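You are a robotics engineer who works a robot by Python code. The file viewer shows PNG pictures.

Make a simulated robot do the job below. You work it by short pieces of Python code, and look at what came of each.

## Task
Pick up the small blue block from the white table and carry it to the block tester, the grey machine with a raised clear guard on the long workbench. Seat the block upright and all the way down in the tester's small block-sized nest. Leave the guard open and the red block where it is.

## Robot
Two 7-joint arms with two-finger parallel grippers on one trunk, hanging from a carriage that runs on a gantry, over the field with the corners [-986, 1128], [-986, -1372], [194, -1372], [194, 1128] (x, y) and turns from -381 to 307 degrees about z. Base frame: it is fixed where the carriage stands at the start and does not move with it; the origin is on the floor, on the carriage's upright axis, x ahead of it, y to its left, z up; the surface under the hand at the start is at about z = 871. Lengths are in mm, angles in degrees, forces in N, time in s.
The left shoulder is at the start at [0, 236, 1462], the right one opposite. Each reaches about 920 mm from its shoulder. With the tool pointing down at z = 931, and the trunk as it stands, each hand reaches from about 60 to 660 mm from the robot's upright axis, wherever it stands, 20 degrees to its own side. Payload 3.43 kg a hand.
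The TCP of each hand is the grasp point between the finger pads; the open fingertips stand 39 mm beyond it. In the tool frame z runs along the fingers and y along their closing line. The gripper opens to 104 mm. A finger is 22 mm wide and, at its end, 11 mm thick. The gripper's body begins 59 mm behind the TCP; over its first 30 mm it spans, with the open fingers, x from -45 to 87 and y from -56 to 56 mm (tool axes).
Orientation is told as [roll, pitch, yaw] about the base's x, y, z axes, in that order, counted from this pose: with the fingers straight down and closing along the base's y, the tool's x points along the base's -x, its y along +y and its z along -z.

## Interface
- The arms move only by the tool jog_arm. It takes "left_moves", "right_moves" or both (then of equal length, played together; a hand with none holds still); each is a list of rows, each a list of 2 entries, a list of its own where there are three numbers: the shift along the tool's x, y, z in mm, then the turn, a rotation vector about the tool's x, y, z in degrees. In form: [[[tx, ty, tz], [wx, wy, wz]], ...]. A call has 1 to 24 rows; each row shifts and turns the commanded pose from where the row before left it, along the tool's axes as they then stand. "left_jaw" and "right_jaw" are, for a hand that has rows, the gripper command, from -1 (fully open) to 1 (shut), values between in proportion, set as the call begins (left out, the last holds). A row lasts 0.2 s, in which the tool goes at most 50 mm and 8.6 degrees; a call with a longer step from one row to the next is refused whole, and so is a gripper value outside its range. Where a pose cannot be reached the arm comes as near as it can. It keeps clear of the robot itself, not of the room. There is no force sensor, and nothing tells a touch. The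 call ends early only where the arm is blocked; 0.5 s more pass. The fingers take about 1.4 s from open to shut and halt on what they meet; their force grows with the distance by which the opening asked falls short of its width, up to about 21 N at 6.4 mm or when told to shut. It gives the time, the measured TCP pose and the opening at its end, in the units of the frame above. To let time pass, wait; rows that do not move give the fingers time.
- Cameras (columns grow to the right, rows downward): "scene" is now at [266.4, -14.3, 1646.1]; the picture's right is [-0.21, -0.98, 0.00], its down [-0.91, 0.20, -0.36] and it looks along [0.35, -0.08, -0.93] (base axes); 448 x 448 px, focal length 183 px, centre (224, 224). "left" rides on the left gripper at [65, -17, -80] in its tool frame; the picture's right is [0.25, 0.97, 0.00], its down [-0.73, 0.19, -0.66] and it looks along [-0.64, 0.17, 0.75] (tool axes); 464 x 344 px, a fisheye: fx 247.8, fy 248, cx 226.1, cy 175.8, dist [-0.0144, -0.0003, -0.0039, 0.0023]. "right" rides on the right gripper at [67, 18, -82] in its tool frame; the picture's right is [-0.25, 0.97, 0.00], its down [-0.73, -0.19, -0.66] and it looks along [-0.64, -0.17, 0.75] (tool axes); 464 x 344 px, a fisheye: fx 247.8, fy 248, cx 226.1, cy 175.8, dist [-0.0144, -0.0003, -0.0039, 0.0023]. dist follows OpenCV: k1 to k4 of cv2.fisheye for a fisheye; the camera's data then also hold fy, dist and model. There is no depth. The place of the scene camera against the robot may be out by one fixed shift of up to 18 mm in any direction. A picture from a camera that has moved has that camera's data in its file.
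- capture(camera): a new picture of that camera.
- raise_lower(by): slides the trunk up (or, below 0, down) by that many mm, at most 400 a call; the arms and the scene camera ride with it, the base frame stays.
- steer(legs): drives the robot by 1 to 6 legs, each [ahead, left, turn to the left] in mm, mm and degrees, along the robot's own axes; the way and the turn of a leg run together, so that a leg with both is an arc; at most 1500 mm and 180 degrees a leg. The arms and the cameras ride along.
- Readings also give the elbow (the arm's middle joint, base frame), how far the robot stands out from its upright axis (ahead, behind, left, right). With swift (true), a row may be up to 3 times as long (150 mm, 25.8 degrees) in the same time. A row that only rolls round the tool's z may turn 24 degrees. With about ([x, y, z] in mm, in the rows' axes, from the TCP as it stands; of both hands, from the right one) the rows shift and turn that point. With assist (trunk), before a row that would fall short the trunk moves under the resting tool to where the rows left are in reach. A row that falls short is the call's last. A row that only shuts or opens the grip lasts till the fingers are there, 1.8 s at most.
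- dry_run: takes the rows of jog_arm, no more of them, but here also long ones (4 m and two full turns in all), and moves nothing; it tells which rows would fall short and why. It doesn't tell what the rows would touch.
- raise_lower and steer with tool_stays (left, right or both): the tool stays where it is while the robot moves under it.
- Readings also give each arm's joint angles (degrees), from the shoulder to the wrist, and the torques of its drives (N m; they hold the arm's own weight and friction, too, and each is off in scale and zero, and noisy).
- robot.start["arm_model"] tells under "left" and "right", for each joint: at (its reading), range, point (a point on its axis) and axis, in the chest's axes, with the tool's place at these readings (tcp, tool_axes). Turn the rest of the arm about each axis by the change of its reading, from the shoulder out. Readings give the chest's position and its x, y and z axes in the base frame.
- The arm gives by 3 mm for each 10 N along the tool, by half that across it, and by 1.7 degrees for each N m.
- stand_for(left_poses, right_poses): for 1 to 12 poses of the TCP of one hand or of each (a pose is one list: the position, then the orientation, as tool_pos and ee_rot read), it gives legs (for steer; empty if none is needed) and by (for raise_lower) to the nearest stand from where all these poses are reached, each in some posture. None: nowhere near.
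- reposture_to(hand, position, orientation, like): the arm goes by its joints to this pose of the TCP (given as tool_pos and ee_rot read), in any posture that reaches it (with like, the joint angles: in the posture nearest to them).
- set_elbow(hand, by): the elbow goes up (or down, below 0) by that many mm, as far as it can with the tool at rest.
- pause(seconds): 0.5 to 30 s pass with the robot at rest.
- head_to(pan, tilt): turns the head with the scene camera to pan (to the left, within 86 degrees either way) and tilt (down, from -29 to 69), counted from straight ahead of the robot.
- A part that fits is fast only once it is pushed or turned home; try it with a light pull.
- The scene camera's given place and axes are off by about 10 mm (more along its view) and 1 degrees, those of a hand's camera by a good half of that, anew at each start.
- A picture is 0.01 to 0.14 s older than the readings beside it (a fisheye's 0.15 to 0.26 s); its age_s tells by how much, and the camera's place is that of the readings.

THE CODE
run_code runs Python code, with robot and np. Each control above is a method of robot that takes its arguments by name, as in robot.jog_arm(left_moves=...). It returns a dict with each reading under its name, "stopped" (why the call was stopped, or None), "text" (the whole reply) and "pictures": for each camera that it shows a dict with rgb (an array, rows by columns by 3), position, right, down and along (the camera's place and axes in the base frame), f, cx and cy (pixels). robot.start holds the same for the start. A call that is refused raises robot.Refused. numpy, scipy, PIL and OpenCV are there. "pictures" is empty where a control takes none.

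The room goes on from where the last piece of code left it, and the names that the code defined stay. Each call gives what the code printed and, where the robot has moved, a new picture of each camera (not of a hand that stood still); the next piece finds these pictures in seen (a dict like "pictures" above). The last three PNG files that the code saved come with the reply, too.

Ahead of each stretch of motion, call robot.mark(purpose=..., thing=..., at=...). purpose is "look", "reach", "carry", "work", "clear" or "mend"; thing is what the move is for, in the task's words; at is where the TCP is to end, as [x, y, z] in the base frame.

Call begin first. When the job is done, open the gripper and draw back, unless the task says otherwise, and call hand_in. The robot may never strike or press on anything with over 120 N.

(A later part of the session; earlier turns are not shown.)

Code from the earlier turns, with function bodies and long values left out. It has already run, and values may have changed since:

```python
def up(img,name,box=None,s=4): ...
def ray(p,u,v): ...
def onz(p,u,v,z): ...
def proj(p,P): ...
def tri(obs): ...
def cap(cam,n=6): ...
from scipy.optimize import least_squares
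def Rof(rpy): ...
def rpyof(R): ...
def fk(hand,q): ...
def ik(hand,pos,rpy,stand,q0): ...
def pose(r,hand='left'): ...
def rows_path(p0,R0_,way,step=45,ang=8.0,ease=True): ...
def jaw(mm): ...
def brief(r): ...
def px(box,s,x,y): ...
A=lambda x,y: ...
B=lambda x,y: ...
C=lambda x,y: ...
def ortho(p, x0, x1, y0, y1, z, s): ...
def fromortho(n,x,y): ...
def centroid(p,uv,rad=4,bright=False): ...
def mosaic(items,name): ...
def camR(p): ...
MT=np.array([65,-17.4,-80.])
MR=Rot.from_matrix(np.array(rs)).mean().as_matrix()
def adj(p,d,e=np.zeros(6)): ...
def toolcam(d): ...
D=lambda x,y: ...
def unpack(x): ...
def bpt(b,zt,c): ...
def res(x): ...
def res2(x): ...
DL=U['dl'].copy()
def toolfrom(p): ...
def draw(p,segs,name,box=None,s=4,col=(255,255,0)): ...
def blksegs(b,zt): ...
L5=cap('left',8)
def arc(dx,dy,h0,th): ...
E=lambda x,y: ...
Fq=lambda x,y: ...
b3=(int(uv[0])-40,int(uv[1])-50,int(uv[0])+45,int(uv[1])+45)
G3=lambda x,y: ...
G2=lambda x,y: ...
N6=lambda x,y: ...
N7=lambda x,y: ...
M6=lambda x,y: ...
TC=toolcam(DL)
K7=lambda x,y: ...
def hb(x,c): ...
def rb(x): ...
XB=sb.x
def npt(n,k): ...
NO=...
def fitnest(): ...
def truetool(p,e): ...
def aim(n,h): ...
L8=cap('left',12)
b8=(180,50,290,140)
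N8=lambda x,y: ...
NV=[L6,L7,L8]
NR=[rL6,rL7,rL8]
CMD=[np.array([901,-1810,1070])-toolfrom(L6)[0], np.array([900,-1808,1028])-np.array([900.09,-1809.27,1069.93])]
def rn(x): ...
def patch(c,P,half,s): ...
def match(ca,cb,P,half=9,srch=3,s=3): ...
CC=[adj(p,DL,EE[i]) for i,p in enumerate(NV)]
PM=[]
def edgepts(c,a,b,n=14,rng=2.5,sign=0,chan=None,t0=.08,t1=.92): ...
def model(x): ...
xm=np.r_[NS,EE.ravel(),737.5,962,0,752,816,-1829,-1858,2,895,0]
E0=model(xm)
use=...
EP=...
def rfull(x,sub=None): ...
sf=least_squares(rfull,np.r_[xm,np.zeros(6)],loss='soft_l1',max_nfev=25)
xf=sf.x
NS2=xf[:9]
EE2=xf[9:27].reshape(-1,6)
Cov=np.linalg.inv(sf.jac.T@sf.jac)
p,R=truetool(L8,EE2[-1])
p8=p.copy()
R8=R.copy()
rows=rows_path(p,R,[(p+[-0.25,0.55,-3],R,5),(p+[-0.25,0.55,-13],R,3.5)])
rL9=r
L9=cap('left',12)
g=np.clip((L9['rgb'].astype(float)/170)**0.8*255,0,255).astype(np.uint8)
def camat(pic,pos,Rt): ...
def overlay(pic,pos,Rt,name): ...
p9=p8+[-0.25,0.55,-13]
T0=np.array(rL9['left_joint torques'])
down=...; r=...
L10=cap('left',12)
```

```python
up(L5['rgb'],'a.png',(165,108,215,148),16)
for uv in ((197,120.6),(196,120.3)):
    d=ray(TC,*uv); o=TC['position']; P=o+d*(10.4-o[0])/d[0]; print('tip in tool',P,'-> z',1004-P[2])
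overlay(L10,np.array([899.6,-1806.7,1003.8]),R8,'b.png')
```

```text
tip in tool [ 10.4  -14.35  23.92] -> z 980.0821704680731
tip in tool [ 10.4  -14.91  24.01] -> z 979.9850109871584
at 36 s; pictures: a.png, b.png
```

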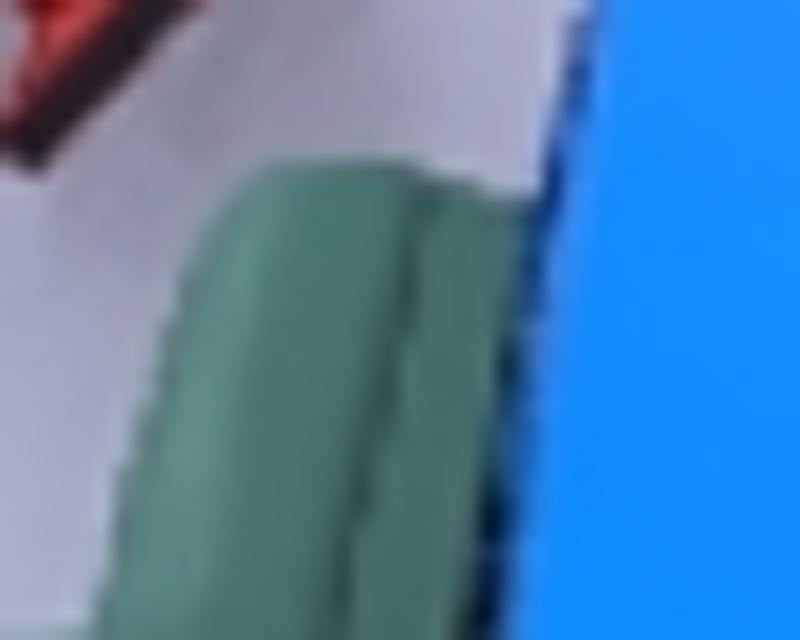

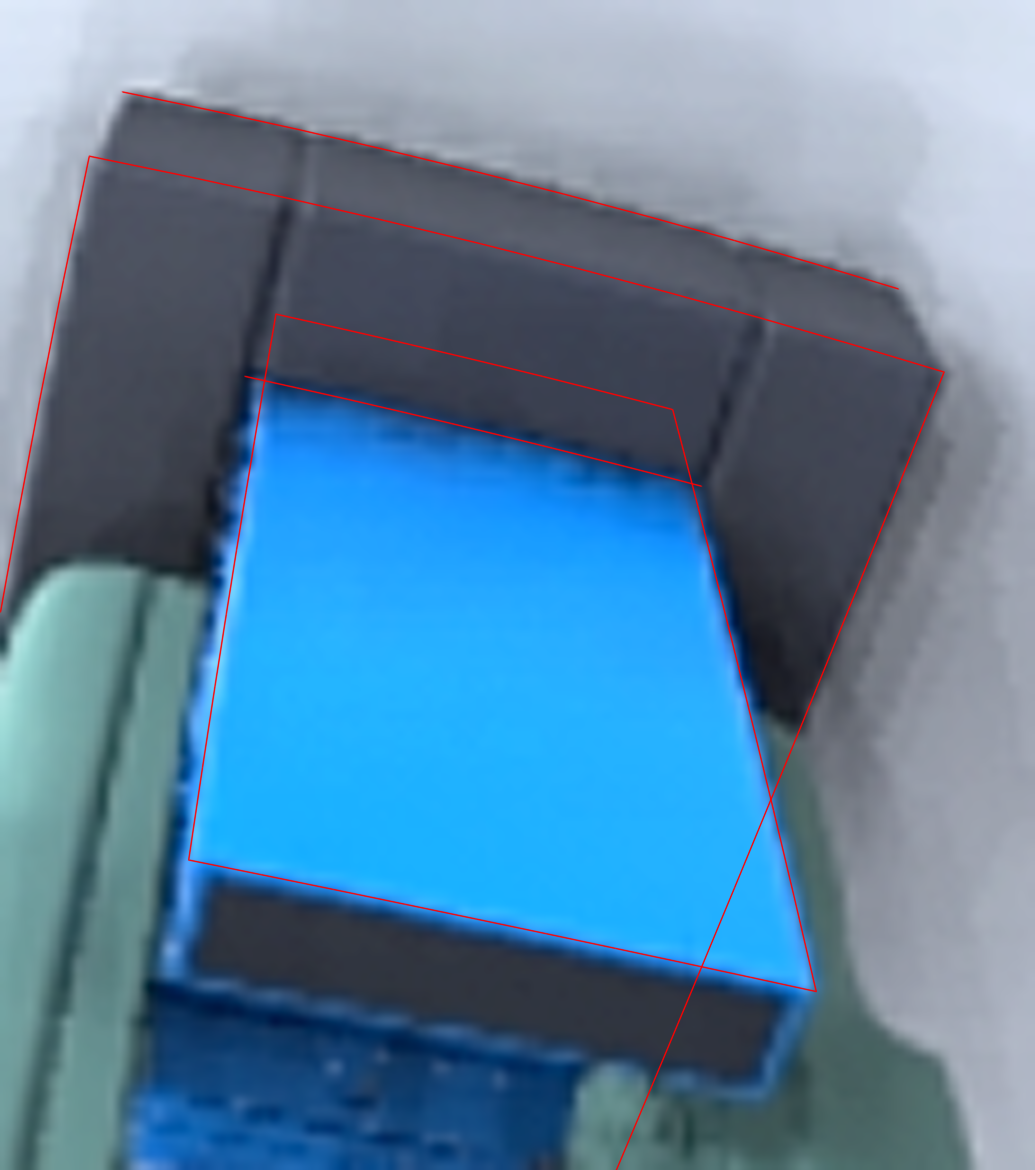

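```python
robot.mark(purpose='clear',thing='blue block',at=[835,-1770,1135])
r=robot.jog_arm(left_moves=[[[0,0,-4.0],[0,0,0]]]); print(r['left_tool_pos'],r['left_joint torques'])
r=robot.jog_arm(left_moves=[[[0,0,0],[0,0,0]]],left_jaw=jaw(44)); print(r['left_tool_pos'],r['left_finger_gap'],r['left_joint torques'])
rL11=r; L11=cap('left',8)
overlay(L11,np.array([899.3,-1806.7,1003.3]),R8,'a.png')
if r['left_finger_gap']>40:
    p,R=pose(r)
    rows=rows_path(p,R,[(p+[0,0,15],R,15),(p+[0,0,85],R,35),([835,-1770,1135],R,35)])
    r=robot.jog_arm(left_moves=rows,left_jaw=-1.0); brief(r); rL12=r
    L12=cap('left',12); S4=cap('scene',8)
    up(L12['rgb'],'b.png',None,2.5); up(S4['rgb'],'c.png',b3,11)
```

```text
[900.7, -1806.4, 1003.9] [1.09, 20.33, 16.03, 10.9, -0.1, -0.06, 0.08]
[900.7, -1806.5, 1004.4] 44.3 [2.12, 19.35, 15.08, 10.06, -0.16, 0.05, 0.04]
stopped None
t 40.0
left_tool_pos [834.3, -1768.6, 1135.5]
left_ee_rot [0.4, -0.3, -89.7]
left_finger_gap 104.0
left_joint angles [79.7, 7.2, 40.8, 64.9, 120.4, 147.3, 65.9]
left_joint torques [1.12, 16.66, 15.73, 10.09, -0.12, -0.03, 0.06]
right_tool_pos [-147.9, -1701.8, 1165.0]
robot x, y, heading [184.4, -1363.1, -115.1]
chest position [187.8, -1363.9, 1478.0]
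head pan, tilt [65.0, 42.0]
at 40 s; pictures: scene, left, a.png, b.png, c.png
```

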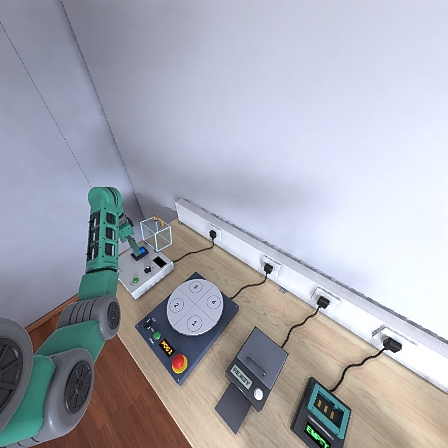

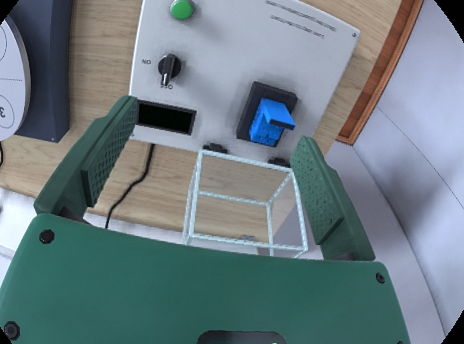

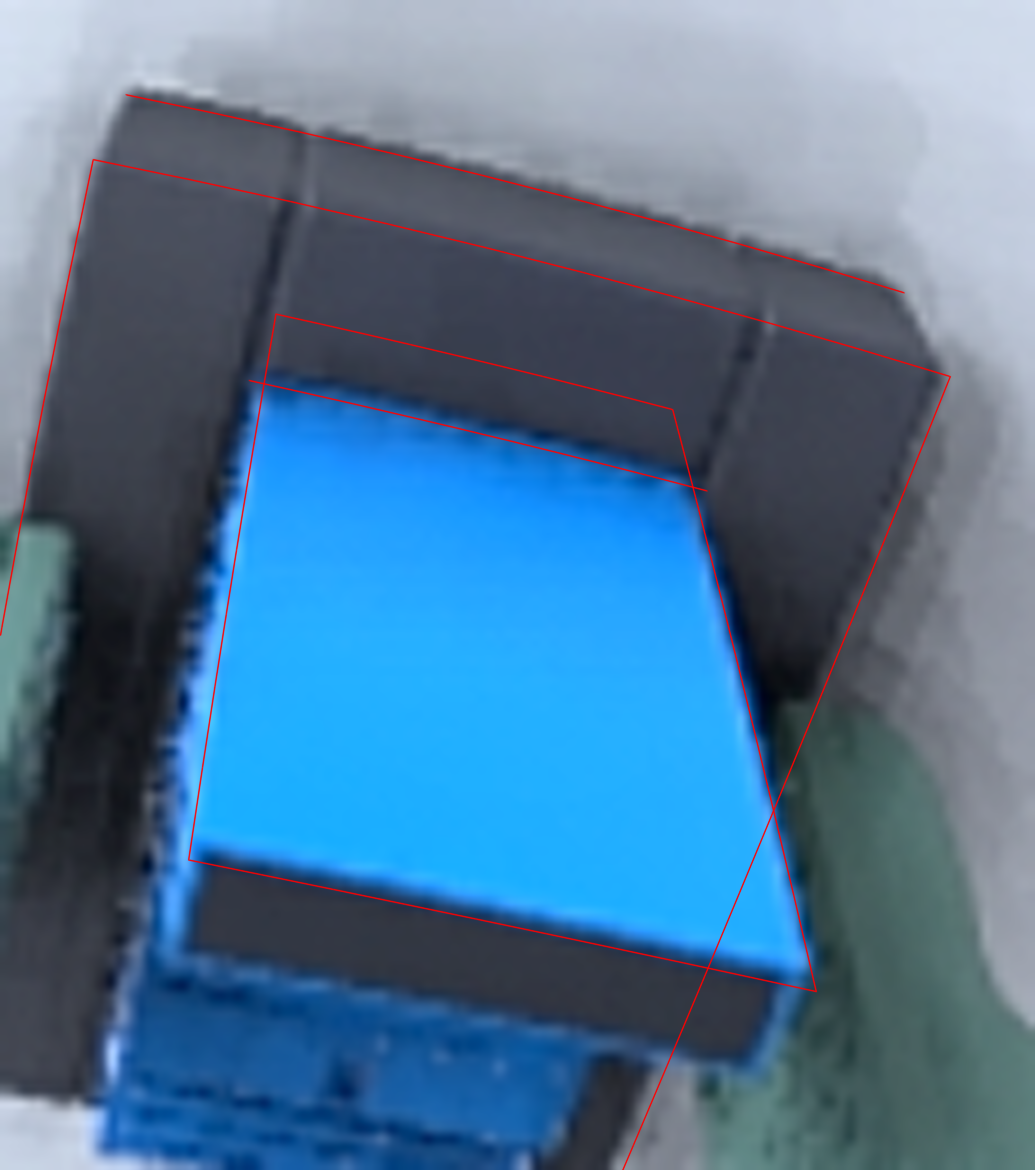

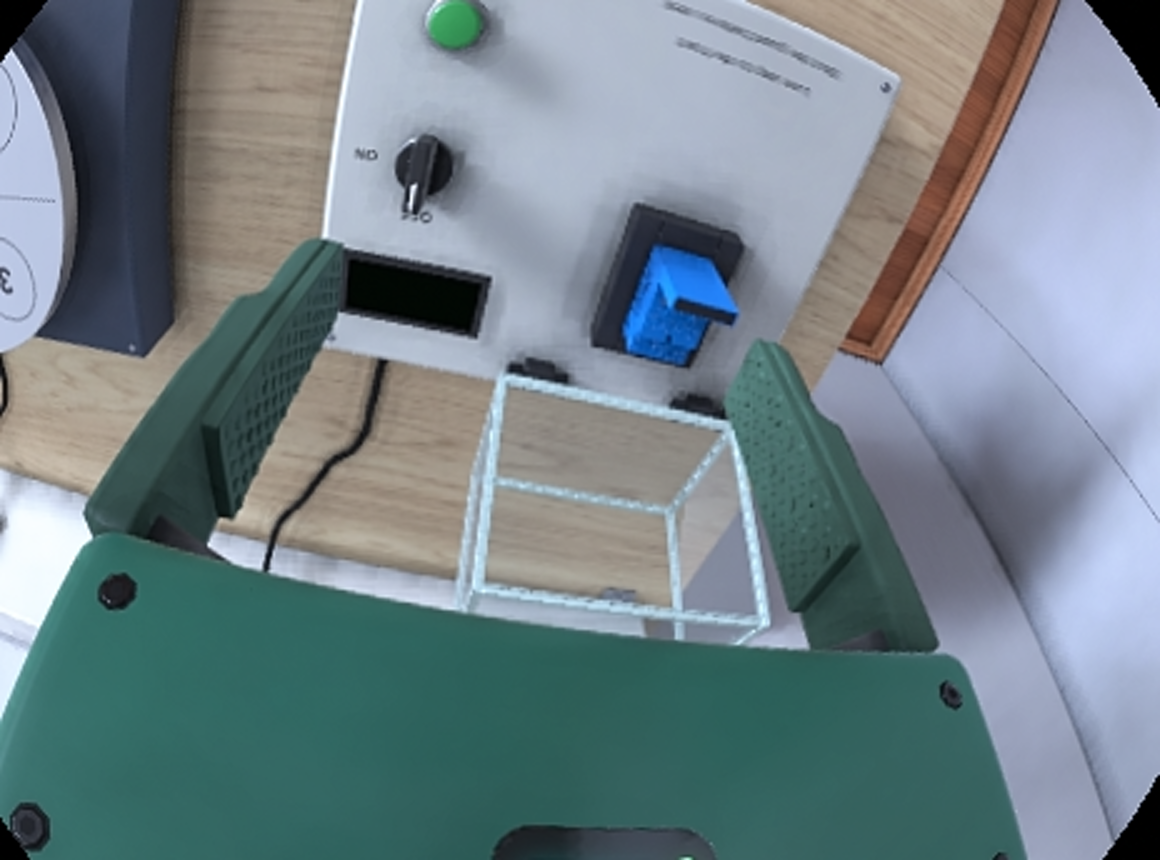

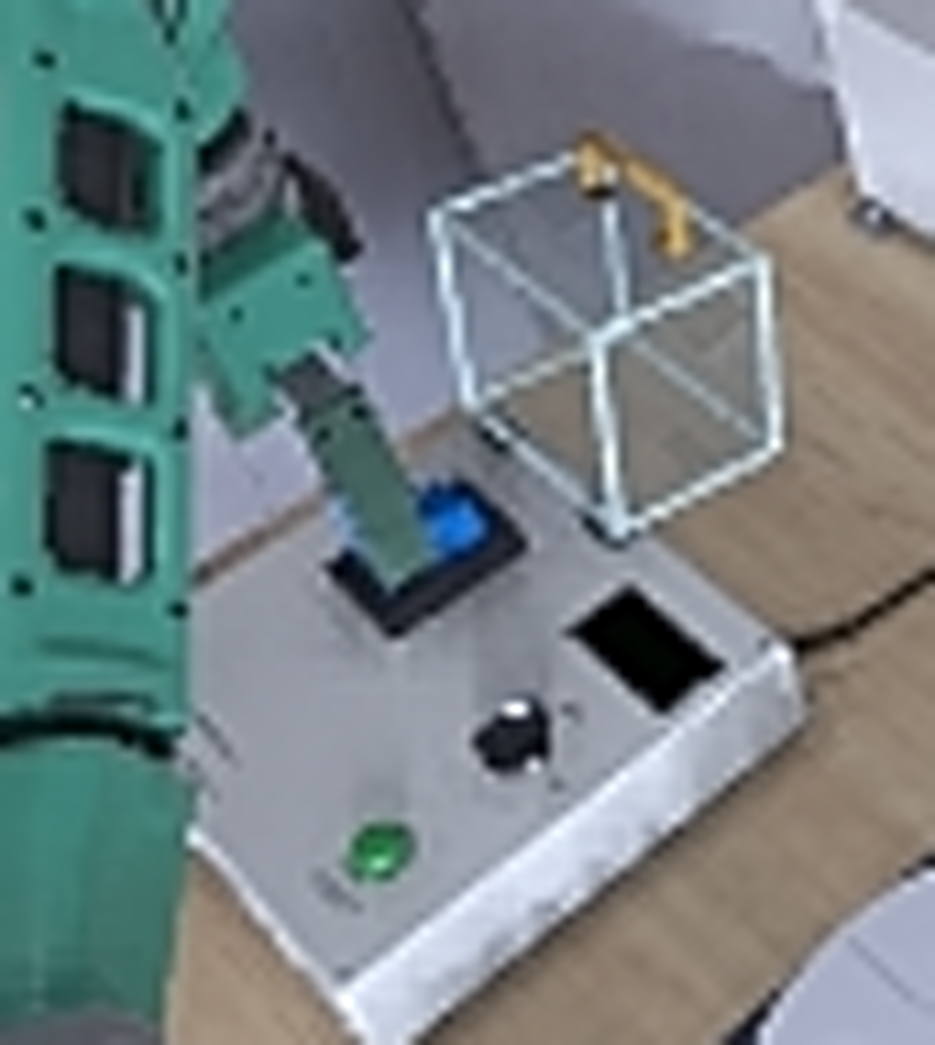

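```python
b12=(230,72,305,155); up(np.clip((L12['rgb'].astype(float)/190)**0.8*255,0,255).astype(np.uint8),'a.png',b12,13)
C12=adj(L12,DL); C12['rgb']=np.clip((L12['rgb'].astype(float)/190)**0.8*255,0,255).astype(np.uint8)
bb=np.array([NS2[0],NS2[1],90+NS2[2],46.3,27.0,32.2,64.5])
draw(C12,blksegs(bb,NS2[4])[1:5]+[(npt(NS2,a_),npt(NS2,b_)) for a_,b_ in (('iFL','iFR'),('iFL','iBL'),('oFR','oBR'),('bFL','bFR'),('bFL','bBL'))],'b.png',b12,13,(255,0,0))
```

```text
at 40 s; pictures: a.png, b.png
```

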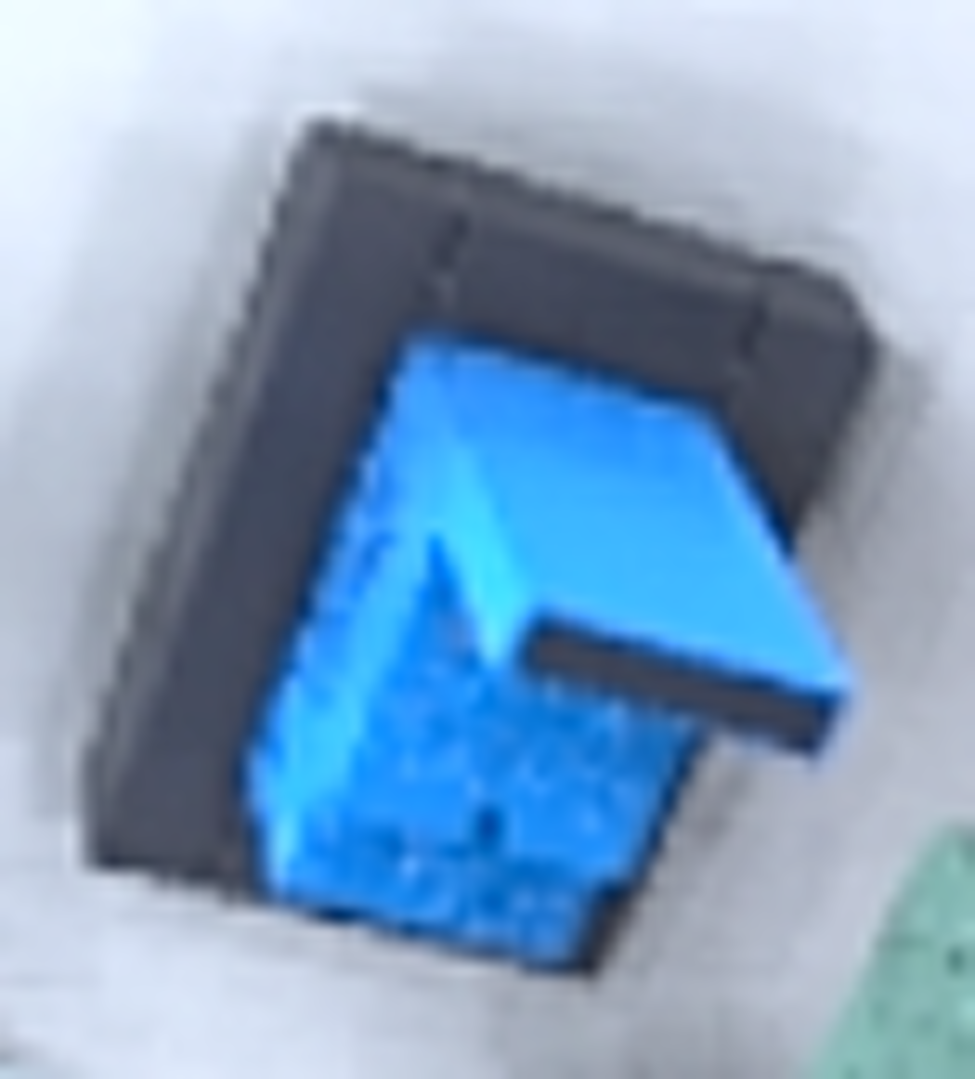

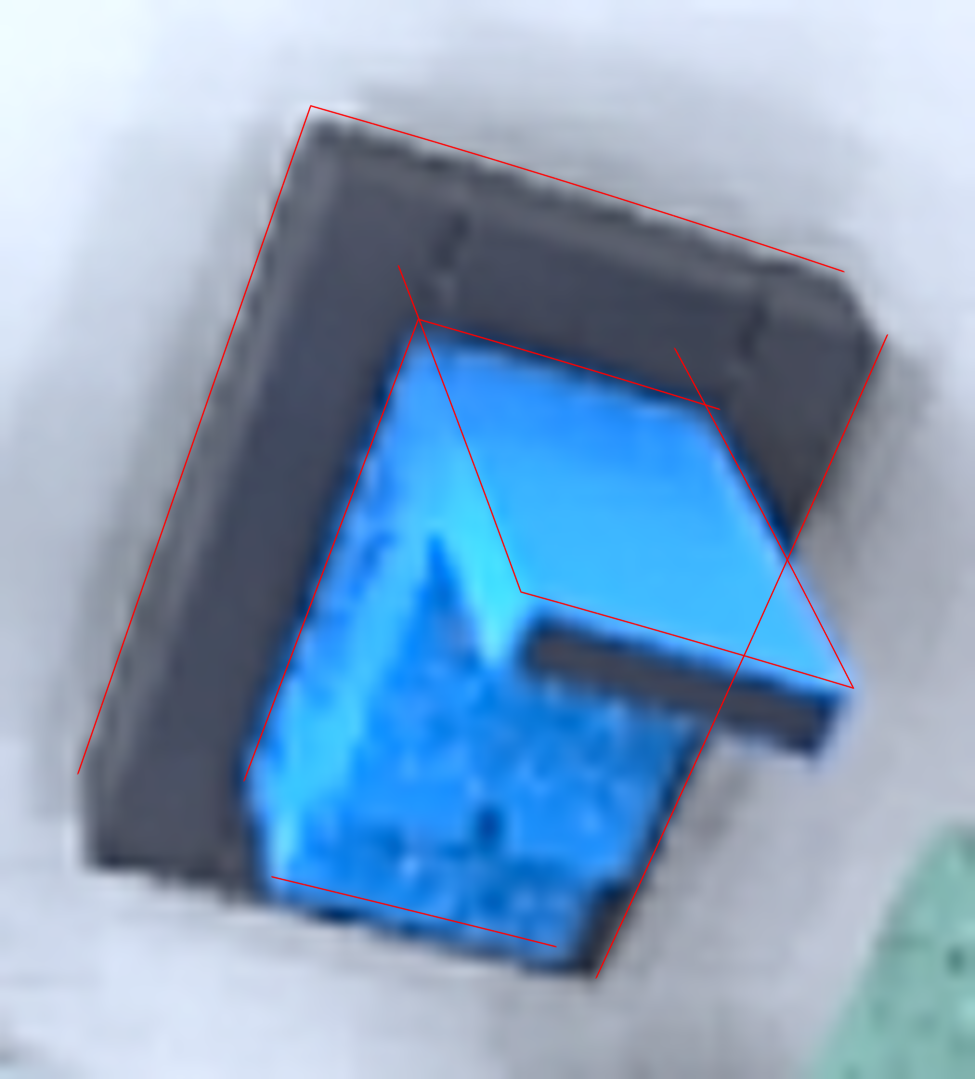

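Request:
hand_in()

```text
Handed in.
```

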